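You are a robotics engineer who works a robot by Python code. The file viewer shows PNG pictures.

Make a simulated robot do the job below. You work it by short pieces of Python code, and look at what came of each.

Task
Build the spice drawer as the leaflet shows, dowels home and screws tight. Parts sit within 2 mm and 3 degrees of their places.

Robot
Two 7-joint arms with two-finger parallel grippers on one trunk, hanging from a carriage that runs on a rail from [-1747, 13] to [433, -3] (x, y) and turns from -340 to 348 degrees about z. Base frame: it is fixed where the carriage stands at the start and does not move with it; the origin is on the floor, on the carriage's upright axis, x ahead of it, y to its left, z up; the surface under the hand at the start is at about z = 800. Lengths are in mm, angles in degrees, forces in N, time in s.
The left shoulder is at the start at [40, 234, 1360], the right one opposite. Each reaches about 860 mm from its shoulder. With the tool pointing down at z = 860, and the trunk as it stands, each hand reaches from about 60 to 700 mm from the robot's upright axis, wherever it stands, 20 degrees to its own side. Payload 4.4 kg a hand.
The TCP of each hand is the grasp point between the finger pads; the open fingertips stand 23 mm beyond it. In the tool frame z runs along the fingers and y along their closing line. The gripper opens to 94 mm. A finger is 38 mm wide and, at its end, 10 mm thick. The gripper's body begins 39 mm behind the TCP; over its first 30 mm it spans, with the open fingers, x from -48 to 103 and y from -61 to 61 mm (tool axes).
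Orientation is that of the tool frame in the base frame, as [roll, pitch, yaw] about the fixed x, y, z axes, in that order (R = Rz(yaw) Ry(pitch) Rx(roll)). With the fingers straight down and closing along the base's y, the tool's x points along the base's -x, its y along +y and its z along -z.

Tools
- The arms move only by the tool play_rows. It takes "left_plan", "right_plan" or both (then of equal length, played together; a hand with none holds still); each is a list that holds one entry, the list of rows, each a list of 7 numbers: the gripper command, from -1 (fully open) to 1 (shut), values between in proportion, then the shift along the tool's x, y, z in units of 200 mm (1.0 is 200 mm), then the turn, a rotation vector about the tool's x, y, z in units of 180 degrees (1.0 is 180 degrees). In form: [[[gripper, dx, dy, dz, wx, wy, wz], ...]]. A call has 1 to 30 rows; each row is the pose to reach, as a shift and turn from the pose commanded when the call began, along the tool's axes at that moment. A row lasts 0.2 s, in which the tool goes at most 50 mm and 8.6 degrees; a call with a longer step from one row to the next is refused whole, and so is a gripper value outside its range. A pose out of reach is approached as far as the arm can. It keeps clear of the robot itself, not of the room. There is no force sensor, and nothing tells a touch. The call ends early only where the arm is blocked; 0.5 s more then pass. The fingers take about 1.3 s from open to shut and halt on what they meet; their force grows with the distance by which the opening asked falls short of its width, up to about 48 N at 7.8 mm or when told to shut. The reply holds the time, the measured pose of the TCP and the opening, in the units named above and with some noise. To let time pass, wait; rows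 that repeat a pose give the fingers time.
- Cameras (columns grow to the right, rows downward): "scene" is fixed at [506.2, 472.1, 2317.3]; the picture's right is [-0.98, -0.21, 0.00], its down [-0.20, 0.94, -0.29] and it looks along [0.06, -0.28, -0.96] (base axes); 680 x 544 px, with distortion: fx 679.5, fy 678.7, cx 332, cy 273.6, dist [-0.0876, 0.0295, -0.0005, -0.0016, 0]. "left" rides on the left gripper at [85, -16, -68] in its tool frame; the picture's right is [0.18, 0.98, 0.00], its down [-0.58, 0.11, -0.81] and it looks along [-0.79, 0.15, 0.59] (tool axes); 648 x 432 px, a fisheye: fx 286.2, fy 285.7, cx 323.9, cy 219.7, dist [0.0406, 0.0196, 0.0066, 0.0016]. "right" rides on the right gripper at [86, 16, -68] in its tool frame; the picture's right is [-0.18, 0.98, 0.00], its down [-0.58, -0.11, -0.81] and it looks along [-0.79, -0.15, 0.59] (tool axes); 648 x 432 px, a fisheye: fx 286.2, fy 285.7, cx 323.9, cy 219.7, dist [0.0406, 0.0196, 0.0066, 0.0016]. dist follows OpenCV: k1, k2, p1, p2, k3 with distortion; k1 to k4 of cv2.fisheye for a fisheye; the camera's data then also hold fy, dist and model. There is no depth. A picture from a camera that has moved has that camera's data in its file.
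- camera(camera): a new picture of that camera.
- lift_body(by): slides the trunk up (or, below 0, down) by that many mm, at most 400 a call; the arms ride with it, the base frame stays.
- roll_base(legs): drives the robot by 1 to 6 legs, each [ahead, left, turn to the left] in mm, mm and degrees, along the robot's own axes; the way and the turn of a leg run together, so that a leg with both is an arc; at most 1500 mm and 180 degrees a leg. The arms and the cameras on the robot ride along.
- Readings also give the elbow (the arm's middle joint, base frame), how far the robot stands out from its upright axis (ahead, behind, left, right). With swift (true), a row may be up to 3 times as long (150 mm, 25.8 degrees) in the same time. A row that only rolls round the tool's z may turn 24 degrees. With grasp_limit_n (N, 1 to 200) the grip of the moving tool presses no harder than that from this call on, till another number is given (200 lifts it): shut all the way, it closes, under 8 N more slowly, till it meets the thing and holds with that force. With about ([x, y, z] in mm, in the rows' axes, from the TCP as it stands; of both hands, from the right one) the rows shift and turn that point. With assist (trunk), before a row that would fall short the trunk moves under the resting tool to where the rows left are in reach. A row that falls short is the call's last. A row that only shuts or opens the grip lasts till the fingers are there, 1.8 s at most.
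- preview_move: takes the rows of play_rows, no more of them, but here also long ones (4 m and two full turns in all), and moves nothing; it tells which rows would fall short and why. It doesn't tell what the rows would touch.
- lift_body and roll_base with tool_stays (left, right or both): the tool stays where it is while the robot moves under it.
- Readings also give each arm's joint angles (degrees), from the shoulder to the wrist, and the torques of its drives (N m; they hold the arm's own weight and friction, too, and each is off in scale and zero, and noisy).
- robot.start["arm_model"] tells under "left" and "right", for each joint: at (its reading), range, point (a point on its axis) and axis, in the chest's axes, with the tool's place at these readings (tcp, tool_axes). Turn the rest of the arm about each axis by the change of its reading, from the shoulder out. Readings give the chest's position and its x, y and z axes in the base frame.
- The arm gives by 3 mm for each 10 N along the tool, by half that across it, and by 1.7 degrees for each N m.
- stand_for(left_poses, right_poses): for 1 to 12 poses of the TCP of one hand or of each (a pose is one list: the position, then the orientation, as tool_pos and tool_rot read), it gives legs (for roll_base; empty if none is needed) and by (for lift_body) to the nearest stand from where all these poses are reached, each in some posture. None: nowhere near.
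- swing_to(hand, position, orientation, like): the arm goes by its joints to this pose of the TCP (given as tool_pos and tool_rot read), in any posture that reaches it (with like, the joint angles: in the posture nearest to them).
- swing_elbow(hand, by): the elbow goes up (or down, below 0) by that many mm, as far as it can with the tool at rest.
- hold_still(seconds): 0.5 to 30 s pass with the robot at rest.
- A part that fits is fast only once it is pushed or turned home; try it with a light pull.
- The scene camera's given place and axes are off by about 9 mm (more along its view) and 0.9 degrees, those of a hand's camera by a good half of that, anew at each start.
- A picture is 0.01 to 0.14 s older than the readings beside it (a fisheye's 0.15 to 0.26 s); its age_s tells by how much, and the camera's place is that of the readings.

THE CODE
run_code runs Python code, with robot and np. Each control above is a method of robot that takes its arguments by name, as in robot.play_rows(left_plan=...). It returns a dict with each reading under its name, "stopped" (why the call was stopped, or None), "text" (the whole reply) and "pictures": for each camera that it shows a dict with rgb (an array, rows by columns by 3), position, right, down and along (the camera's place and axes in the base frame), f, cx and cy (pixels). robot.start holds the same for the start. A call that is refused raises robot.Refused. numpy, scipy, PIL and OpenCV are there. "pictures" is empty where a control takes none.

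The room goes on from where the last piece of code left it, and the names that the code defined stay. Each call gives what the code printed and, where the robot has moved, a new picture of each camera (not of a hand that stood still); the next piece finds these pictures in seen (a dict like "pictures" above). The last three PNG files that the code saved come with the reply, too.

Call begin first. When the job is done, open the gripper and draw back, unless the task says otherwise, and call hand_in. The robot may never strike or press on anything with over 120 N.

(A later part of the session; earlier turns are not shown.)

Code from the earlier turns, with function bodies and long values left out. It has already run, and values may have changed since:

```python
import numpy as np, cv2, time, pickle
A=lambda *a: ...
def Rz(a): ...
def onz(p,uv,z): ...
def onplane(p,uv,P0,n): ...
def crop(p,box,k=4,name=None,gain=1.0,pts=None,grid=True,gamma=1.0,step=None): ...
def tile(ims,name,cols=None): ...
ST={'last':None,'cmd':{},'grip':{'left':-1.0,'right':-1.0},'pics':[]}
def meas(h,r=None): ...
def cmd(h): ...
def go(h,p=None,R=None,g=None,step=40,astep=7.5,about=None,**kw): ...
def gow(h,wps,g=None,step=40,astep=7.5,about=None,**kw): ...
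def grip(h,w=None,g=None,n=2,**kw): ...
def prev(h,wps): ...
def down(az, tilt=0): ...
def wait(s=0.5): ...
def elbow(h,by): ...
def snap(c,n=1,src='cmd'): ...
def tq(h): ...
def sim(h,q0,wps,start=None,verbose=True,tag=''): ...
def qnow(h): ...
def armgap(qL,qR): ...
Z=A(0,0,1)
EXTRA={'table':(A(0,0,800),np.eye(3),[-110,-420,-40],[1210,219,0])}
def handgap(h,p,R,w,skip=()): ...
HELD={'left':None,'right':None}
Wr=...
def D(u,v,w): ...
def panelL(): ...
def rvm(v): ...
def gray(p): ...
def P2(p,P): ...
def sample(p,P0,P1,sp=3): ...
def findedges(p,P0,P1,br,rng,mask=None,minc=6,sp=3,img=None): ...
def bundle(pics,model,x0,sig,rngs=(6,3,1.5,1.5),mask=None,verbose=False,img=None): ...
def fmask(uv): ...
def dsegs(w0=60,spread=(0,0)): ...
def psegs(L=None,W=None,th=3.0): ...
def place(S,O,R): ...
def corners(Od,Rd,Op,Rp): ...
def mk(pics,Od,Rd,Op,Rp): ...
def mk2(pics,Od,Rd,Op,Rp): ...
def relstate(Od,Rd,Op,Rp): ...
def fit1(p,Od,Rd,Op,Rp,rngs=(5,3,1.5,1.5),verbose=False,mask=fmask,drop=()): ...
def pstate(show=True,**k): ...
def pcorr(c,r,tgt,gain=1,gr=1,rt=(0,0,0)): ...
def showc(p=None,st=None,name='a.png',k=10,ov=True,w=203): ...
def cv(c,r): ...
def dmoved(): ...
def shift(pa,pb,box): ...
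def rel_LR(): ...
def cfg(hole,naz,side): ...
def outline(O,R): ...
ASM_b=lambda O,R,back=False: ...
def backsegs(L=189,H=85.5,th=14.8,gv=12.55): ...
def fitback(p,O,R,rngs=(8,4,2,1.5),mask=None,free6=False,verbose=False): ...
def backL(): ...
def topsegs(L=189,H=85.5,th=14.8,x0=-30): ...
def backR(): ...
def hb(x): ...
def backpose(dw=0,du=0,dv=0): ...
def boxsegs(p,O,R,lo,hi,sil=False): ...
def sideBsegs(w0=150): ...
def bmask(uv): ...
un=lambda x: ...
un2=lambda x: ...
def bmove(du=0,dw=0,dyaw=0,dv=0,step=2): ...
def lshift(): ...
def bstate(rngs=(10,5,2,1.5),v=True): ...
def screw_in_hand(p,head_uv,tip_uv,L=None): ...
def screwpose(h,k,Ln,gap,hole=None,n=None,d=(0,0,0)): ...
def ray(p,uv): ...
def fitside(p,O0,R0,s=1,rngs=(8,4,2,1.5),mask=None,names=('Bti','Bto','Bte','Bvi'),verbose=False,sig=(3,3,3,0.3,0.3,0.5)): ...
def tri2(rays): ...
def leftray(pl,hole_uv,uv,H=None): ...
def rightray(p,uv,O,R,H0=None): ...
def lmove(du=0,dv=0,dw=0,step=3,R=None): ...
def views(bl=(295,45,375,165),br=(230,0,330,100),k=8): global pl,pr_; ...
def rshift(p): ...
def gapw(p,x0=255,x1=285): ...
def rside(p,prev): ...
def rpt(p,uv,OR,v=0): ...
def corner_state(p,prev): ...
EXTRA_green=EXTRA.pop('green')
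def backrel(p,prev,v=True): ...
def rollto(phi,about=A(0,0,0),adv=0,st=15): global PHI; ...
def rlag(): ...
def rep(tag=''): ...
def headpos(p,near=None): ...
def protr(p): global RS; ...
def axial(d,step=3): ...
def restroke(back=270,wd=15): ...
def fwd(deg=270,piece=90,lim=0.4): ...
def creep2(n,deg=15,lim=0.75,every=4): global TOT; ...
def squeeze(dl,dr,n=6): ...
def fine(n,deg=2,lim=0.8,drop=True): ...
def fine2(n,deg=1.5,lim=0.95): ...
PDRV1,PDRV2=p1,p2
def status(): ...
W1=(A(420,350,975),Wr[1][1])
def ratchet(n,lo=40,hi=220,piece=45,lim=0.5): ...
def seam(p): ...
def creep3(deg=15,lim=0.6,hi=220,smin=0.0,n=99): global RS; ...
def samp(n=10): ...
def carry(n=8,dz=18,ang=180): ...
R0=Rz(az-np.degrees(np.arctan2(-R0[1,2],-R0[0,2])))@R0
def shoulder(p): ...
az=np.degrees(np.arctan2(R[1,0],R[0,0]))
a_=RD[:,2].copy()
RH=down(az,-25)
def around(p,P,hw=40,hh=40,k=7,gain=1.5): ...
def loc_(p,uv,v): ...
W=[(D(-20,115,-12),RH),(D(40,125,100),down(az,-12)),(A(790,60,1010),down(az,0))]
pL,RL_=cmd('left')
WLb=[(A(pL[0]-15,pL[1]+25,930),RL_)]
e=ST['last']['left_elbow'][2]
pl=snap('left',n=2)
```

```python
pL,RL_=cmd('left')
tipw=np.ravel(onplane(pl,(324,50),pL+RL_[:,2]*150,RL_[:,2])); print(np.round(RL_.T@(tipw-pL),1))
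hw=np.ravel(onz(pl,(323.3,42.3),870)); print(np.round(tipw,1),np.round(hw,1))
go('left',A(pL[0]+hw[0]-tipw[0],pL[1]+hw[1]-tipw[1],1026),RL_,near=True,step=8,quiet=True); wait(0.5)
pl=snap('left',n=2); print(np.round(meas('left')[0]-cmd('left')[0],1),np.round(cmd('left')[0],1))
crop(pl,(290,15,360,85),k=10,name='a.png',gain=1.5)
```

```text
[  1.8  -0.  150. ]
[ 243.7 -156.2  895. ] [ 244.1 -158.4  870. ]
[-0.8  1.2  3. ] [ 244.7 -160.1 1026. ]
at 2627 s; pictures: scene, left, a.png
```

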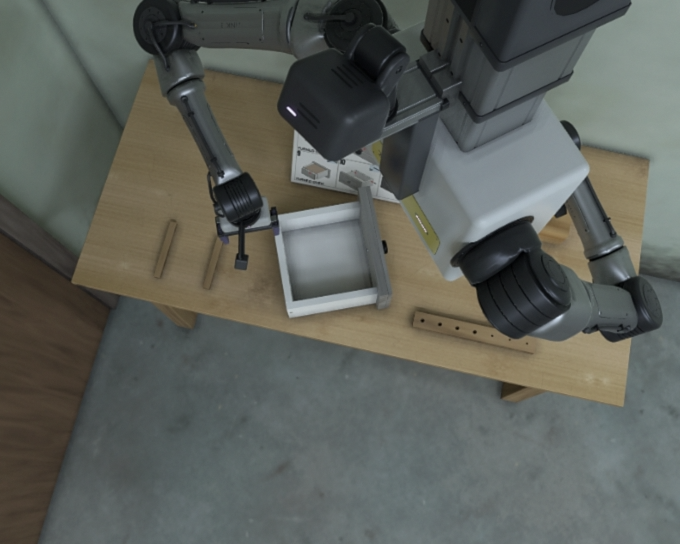

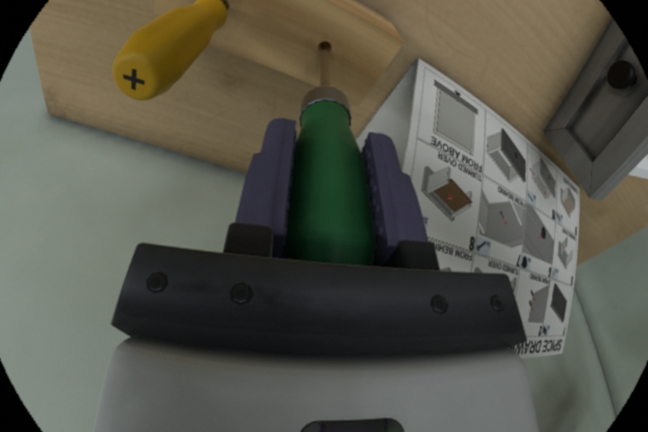

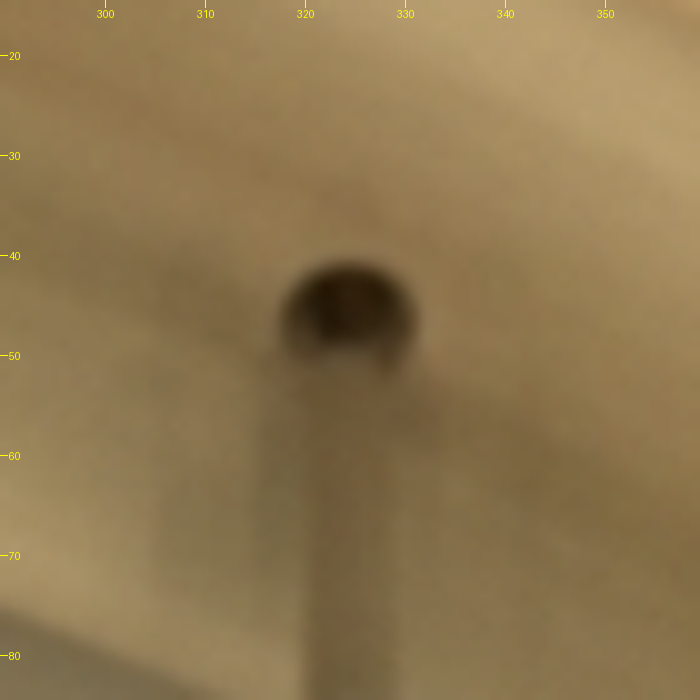

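```python
pL,RL_=cmd('left'); t0=tq('left'); hit=None
for z in (1014,998,978,964,960,958,956,954,952,950,948):
    go('left',A(pL[0],pL[1],z),RL_,near=True,step=5,contact=True,quiet=True); wait(0.5)
    e=meas('left')[0]-cmd('left')[0]; t=tq('left'); print(z,np.round(e,1),np.round(t,2))
    if t[3]<5.6: hit=z; break
print(hit)
if hit is not None and hit<961:
    go('left',A(pL[0],pL[1],hit+1.5),RL_,near=True,step=5,contact=True,quiet=True); wait(0.5)
    grip('left',g=1,grasp_limit_n=4); wait(0.5)
    grip('left',w=31); grip('left',w=40); grip('left',w=52,grasp_limit_n=200)
    HELD['left']=None
    go('left',A(pL[0],pL[1],1030),RL_,near=True,step=12,contact=True,quiet=True); wait(0.5)
    EXTRA['green']=EXTRA_green
    p2=snap('left',n=2); print(shift(PDRV2,p2,(290,40,370,160)))
```

```text
1014 [-1.   0.9  2.9] [-17.31  -1.76  -4.03   6.39  -0.28  -0.2    0.25]
998 [-0.2  1.1  2.6] [-16.22  -1.52  -3.91   6.17  -0.21  -0.2    0.21]
978 [-0.3  0.4  3.2] [-16.65  -1.75  -4.37   6.63  -0.23  -0.17   0.27]
964 [-0.6  1.3  1.8] [-15.91  -1.44  -4.     6.58  -0.31  -0.24   0.22]
960 [-0.7 -0.3  3.2] [-15.9   -1.86  -3.64   6.57  -0.3   -0.3    0.2 ]
958 [-0.6  1.2  2.8] [-15.91  -2.02  -3.91   6.88  -0.2   -0.2    0.2 ]
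956 [-1.3  1.2  2.1] [-15.91  -1.83  -3.72   6.83  -0.29  -0.25   0.19]
954 [-0.7  0.2  3. ] [-15.83  -1.55  -3.62   6.31  -0.2   -0.19   0.2 ]
952 [-0.7 -0.1  5. ] [-14.83  -0.9   -2.91   5.06  -0.13  -0.09   0.21]
952
left phi 0 q7 -18 tq7 0.18 lag 0.00 Lerr [ 0.3  3.5 -0.6] Rerr [0.3 0.2 1. ]
left phi 0 q7 -18 tq7 0.23 lag 0.00 Lerr [ 0.   3.4 -0.8] Rerr [0.3 0.1 0.9]
left phi 0 q7 -18 tq7 0.23 lag 0.00 Lerr [ 0.7  3.4 -0.6] Rerr [0.3 0.1 0.9]
left phi 0 q7 -18 tq7 0.28 lag 0.00 Lerr [ 0.5  3.4 -0.7] Rerr [0.3 0.1 0.9]
(np.float64(-3.22), np.float64(-2.11), 0.97)
at 2646 s; pictures: scene, left
```

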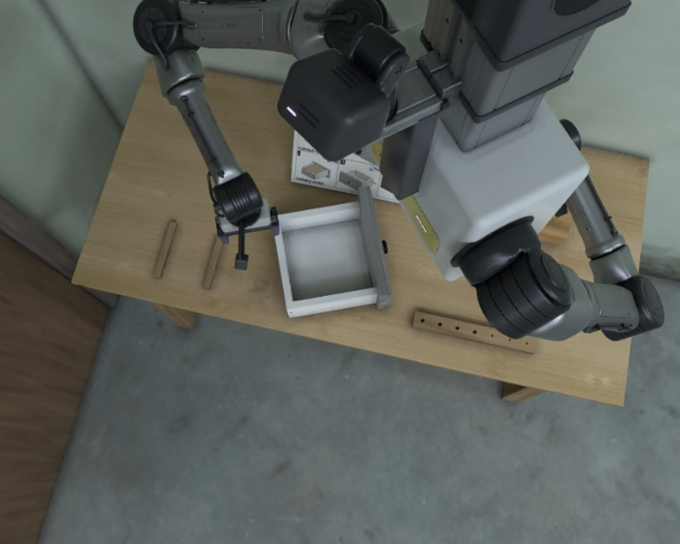

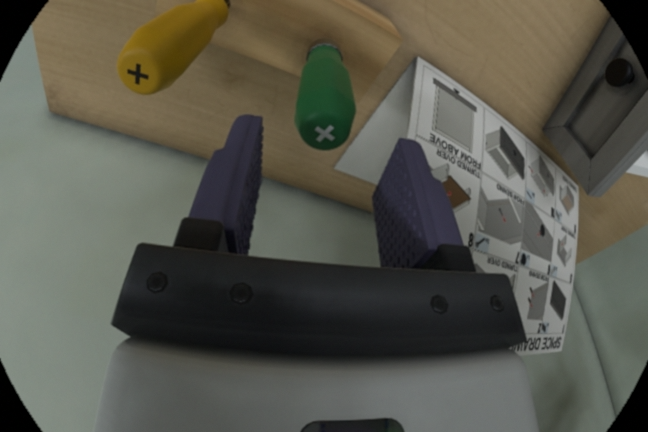

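```python
KN=D(0,0,-20)
Rk=down(150,5); cam=D(95,105,-125); pk=cam-Rk@A(85,-16,-68); print(np.round(KN),np.round(pk))
W=[(A(215,-45,1020),down(108,10)),(A(300,40,990),down(135,10)),(pk,Rk)]
r=sim('left',qnow('left'),W); print(prev('left',W)['text']); print(armgap(r,qnow('right')), handgap('left',pk,Rk,52))
```

```text
[529.  -1. 863.] [482.  15. 907.]
 left [ 215.  -45. 1020.] q [-35, 41, -100, 134, -38, -87, -18] elb [  30.  257. 1166.] clr 170 body/leaflet e 0 mg 10
 left [300.  40. 990.] q [-29, 44, -84, 140, -25, -84, -2] elb [  50.  292. 1155.] clr 187 body/drivers e 0 mg 4
 left [482.  15. 907.] q [-17, 15, -71, 118, -12, -93, -1] elb [ 189.  188. 1056.] clr 132 body/table e 0 mg 7
every row is in reach
every row is in reach
(192, 'wrist', 'body') [(0.0, 'finger', 'front'), (18.1, 'palm', 'front'), (18.3, 'finger', 'knob'), (45.3, 'finger', 'sideB'), (61.5, 'cam', 'front'), (64.1, 'palm', 'sideB'), (70.1, 'palm', 'knob'), (73.2, 'finger', 'bottom'), (82.8, 'finger', 'table'), (90.0, 'wrist', 'front'), (103.6, 'cam', 'knob'), (106.9, 'cam', 'sideB'), (112.7, 'finger', 'rack'), (112.8, 'palm', 'sideA'), (115.4, 'finger', 'sideA'), (131.7, 'palm', 'bottom'), (133.0, 'cam', 'rack'), (135.2, 'wrist', 'sideB'), (136.5, 'palm', 'rack'), (141.0, 'wrist', 'knob'), (142.0, 'palm', 'table'), (144.3, 'finger', 'leaflet'), (146.1, 'cam', 'table'), (146.8, 'palm', 'leaflet'), (159.3, 'cam', 'bottom'), (166.8, 'wrist', 'sideA'), (177.4, 'palm', 'block'), (179.2, 'palm', 'back'), (188.6, 'palm', 'green'), (191.8, 'wrist', 'leaflet'), (192.8, 'cam', 'block'), (195.7, 'finger', 'block'), (198.9, 'wrist', 'green'), (199.2, 'finger', 'back'), (199.6, 'cam', 'sideA'), (200.6, 'wrist', 'rack'), (201.7, 'cam', 'green'), (203.6, 'wrist', 'bottom'), (205.1, 'cam', 'leaflet'), (212.6, 'wrist',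 'table'), (220.0, 'finger', 'green'), (221.8, 'wrist', 'block'), (224.3, 'wrist', 'back'), (257.0, 'cam', 'yellow'), (259.8, 'palm', 'yellow'), (268.4, 'wrist', 'yellow'), (275.5, 'cam', 'back'), (295.6, 'finger', 'yellow'), (356.4, 'palm', 'batten'), (369.0, 'finger', 'batten'), (397.0, 'wrist', 'batten'), (460.1, 'cam', 'batten')]
at 2646 s; pictures: scene
```

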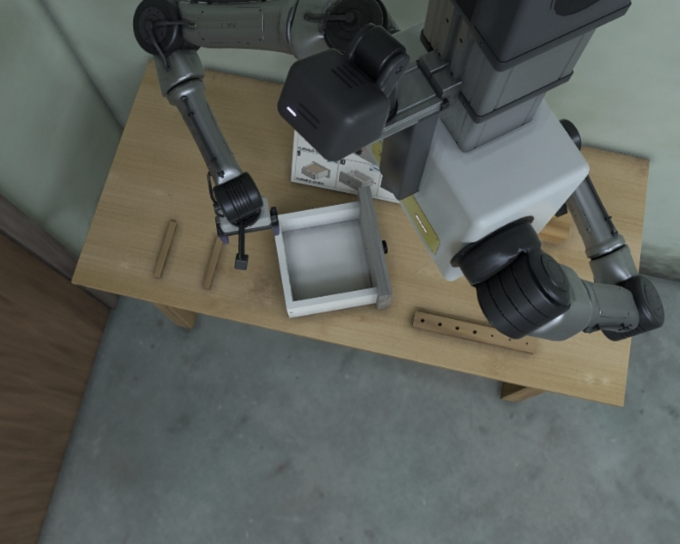

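```python
Rk=down(122,0); cam=D(125,105,-135); pk=cam-Rk@A(85,-16,-68); print(np.round(pk))
W=[(A(215,-45,1020),down(108,10)),(A(330,10,990),down(118,5)),(pk+Z*50,Rk),(pk,Rk)]
r=sim('left',qnow('left'),W); print(prev('left',W)['text']); print(armgap(r,qnow('right')))
for w in W: print(handgap('left',*w,52)[:3])
```

```text
[434.   7. 900.]
 left [ 215.  -45. 1020.] q [-35, 41, -100, 134, -38, -87, -18] elb [  30.  257. 1166.] clr 170 body/leaflet e 0 mg 10
 left [330.  10. 990.] q [-26, 33, -86, 137, -23, -97, -21] elb [  85.  243. 1112.] clr 181 body/drivers e 0 mg 7
 left [434.   7. 950.] q [-19, 18, -77, 126, -15, -104, -24] elb [ 170.  194. 1063.] clr 171 body/drivers e 0 mg 11
 left [434.   7. 900.] q [-18, 18, -76, 117, -13, -95, -23] elb [ 171.  201. 1062.] clr 125 body/table e 0 mg 20
every row is in reach
every row is in reach
(230, 'wrist', 'body')
[(62.7, 'finger', 'yellow'), (70.6, 'finger', 'green'), (79.0, 'palm', 'yellow')]
[(94.0, 'palm', 'green'), (119.1, 'finger', 'green'), (140.0, 'finger', 'block')]
[(39.6, 'finger', 'front'), (55.7, 'finger', 'knob'), (64.0, 'palm', 'front')]
[(16.9, 'palm', 'front'), (27.4, 'finger', 'knob'), (36.2, 'finger', 'front')]
at 2646 s; pictures: scene
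```

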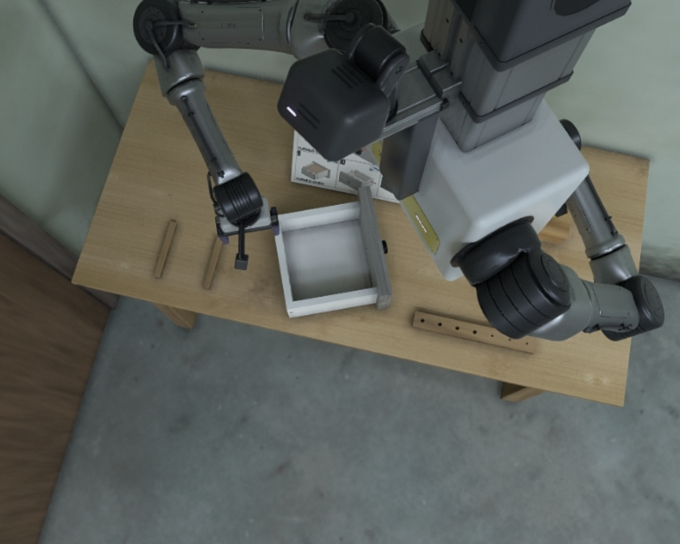

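```python
gow('left',W[:2],quiet=True); grip('left',w=10)
gow('left',[(pk+Z*50,Rk)],quiet=True); go('left',pk+Z*20,Rk,near=True,step=10,contact=True,quiet=True); wait(0.5)
pl=snap('left',n=4)
tile([around(pl,D(0,0,-26),hw=45,hh=45,k=9,gain=2.2)],'a.png'); status()
```

```text
left phi 0 q7 -21 tq7 0.23 lag 0.20 Lerr [ 0.3  3.1 -0.2] Rerr [0.3 0.1 1. ]
left [433.6   7.  919.7] err [-1.5  1.1  1.9] open 10.1 q [-19, 18, -76, 121, -14, -99, -24] elb [ 169.  199. 1062.]
right [ 790.   60. 1010.] err [0.7 0.7 0.1] open 93.8 q [67, 47, -111, 127, 53, -72, -163] elb [ 965. -188. 1293.]
[430.6, -2.7, 40.0] [429.3, -3.4, 1411.4]
at 2651 s; pictures: scene, left, a.png
```

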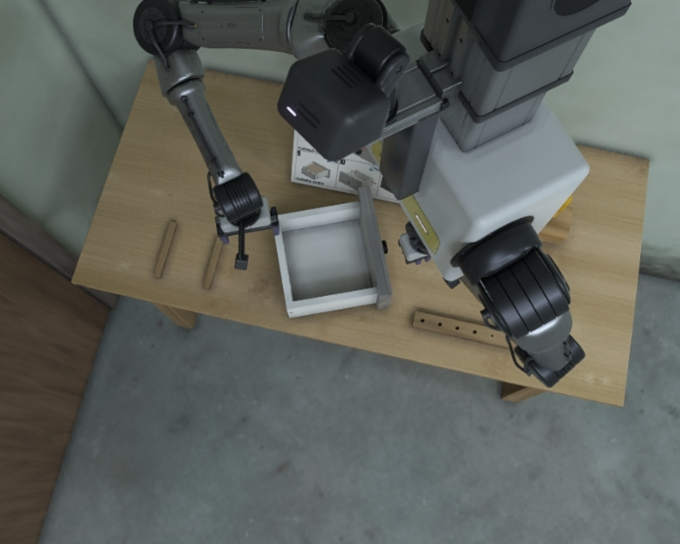

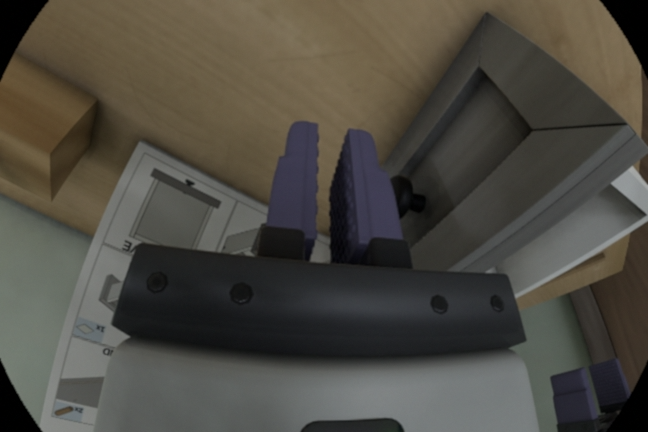

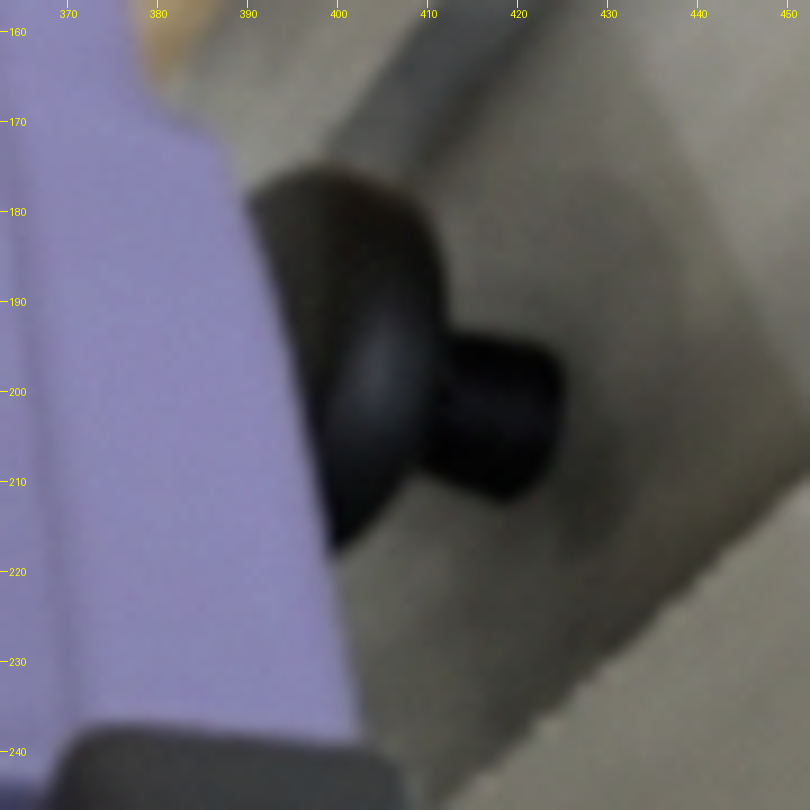

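```python
W=[(pk+Z*80-a_*20,Rk),(A(300,60,990),down(135,10)),(A(190,260,990),down(175,20))]
r=sim('left',qnow('left'),W)
for w in W: print(handgap('left',*w,94)[:2])
gow('left',W,quiet=True); grip('left',g=-1); wait(2); status()
ps=snap('scene',n=2)
p0=robot.start['pictures']['scene']
from PIL import Image
im0=Image.fromarray(np.asarray(p0['rgb']).astype(np.uint8)).crop((60,50,660,420)).resize((960,592),Image.LANCZOS)
im1=Image.fromarray(np.clip(np.asarray(ps['rgb']),0,255).astype(np.uint8)).crop((60,50,660,420)).resize((960,592),Image.LANCZOS)
o=Image.new('RGB',(1924,592)); o.paste(im0,(0,0)); o.paste(im1,(964,0)); o.save('a.png')
```

```text
left [415.  -1. 980.] q [-21, 18, -80, 130, -19, -108, -24] elb [ 157.  186. 1068.] clr 170 body/drivers e 0 mg 7
 left [300.  60. 990.] q [-32, 46, -79, 142, -22, -82, -4] elb [  41.  302. 1168.] clr 185 body/drivers e 0 mg 2
 left [190. 260. 990.] q [-41, 89, -68, 135, -52, -42, 81] elb [  58.  479. 1377.] clr 207 cam/table e 1 mg 1
[(50.2, 'finger', 'front'), (83.7, 'finger', 'knob')]
[(129.9, 'finger', 'front'), (134.7, 'palm', 'green')]
[(153.0, 'finger', 'rack'), (161.9, 'finger', 'table')]
left phi 0 q7 81 tq7 0.20 lag 0.09 Lerr [ 1.4  3.1 -2.5] Rerr [0.3 0.1 1. ]
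left [190. 260. 990.] err [-2.8  0.2  3.1] open 94.1 q [-47, 90, -62, 136, -52, -42, 81] elb [  59.  480. 1380.]
right [ 790.   60. 1010.] err [0.8 0.7 0.1] open 93.8 q [67, 47, -111, 127, 53, -72, -163] elb [ 965. -188. 1293.]
[430.6, -2.7, 40.0] [429.0, -3.8, 1412.2]
at 2658 s; pictures: scene, left, a.png
```

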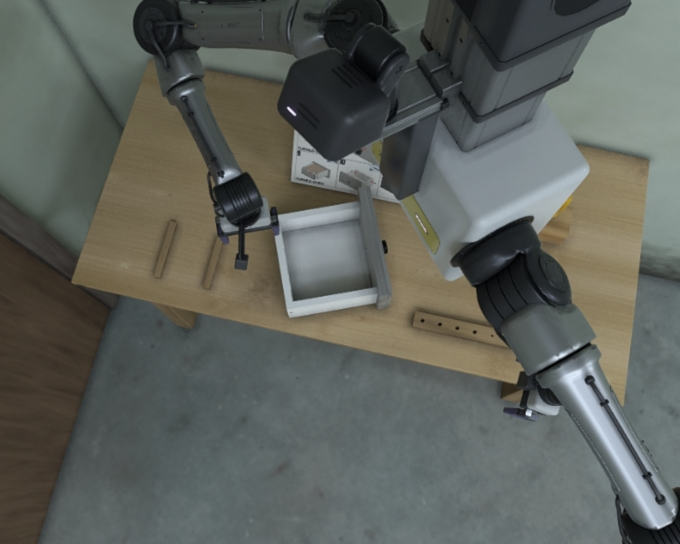

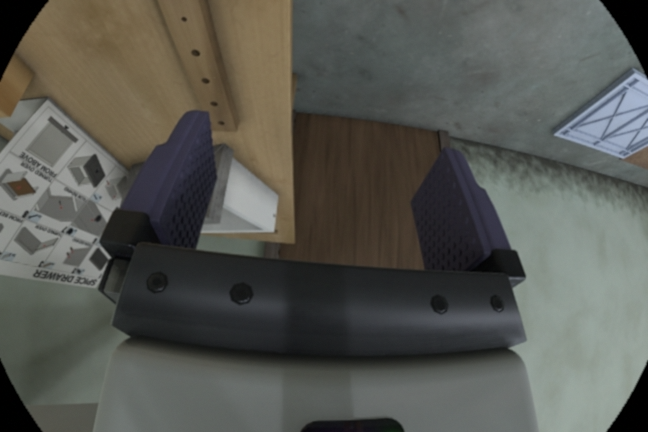

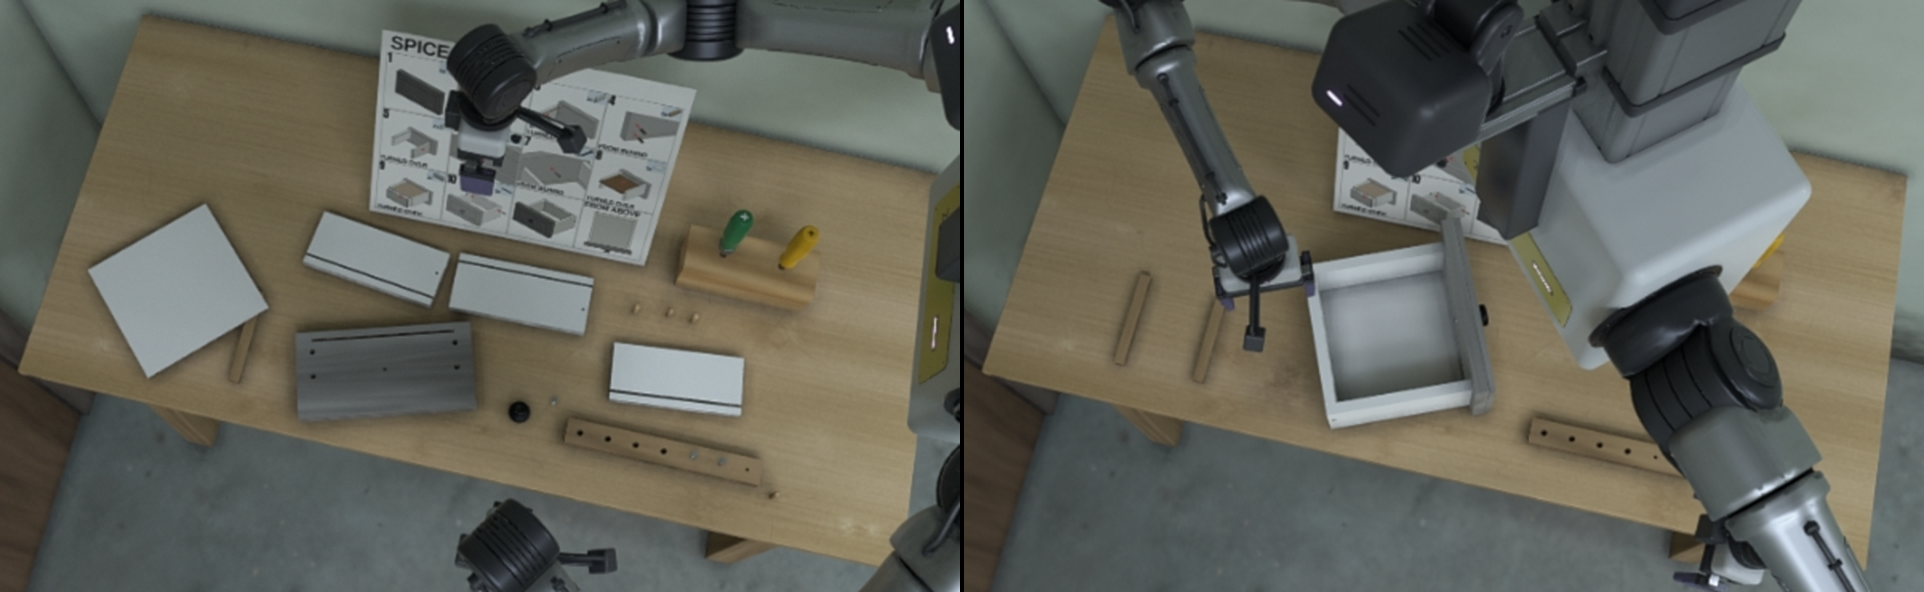

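Request:
hand_in()

```text
Handed in.
```

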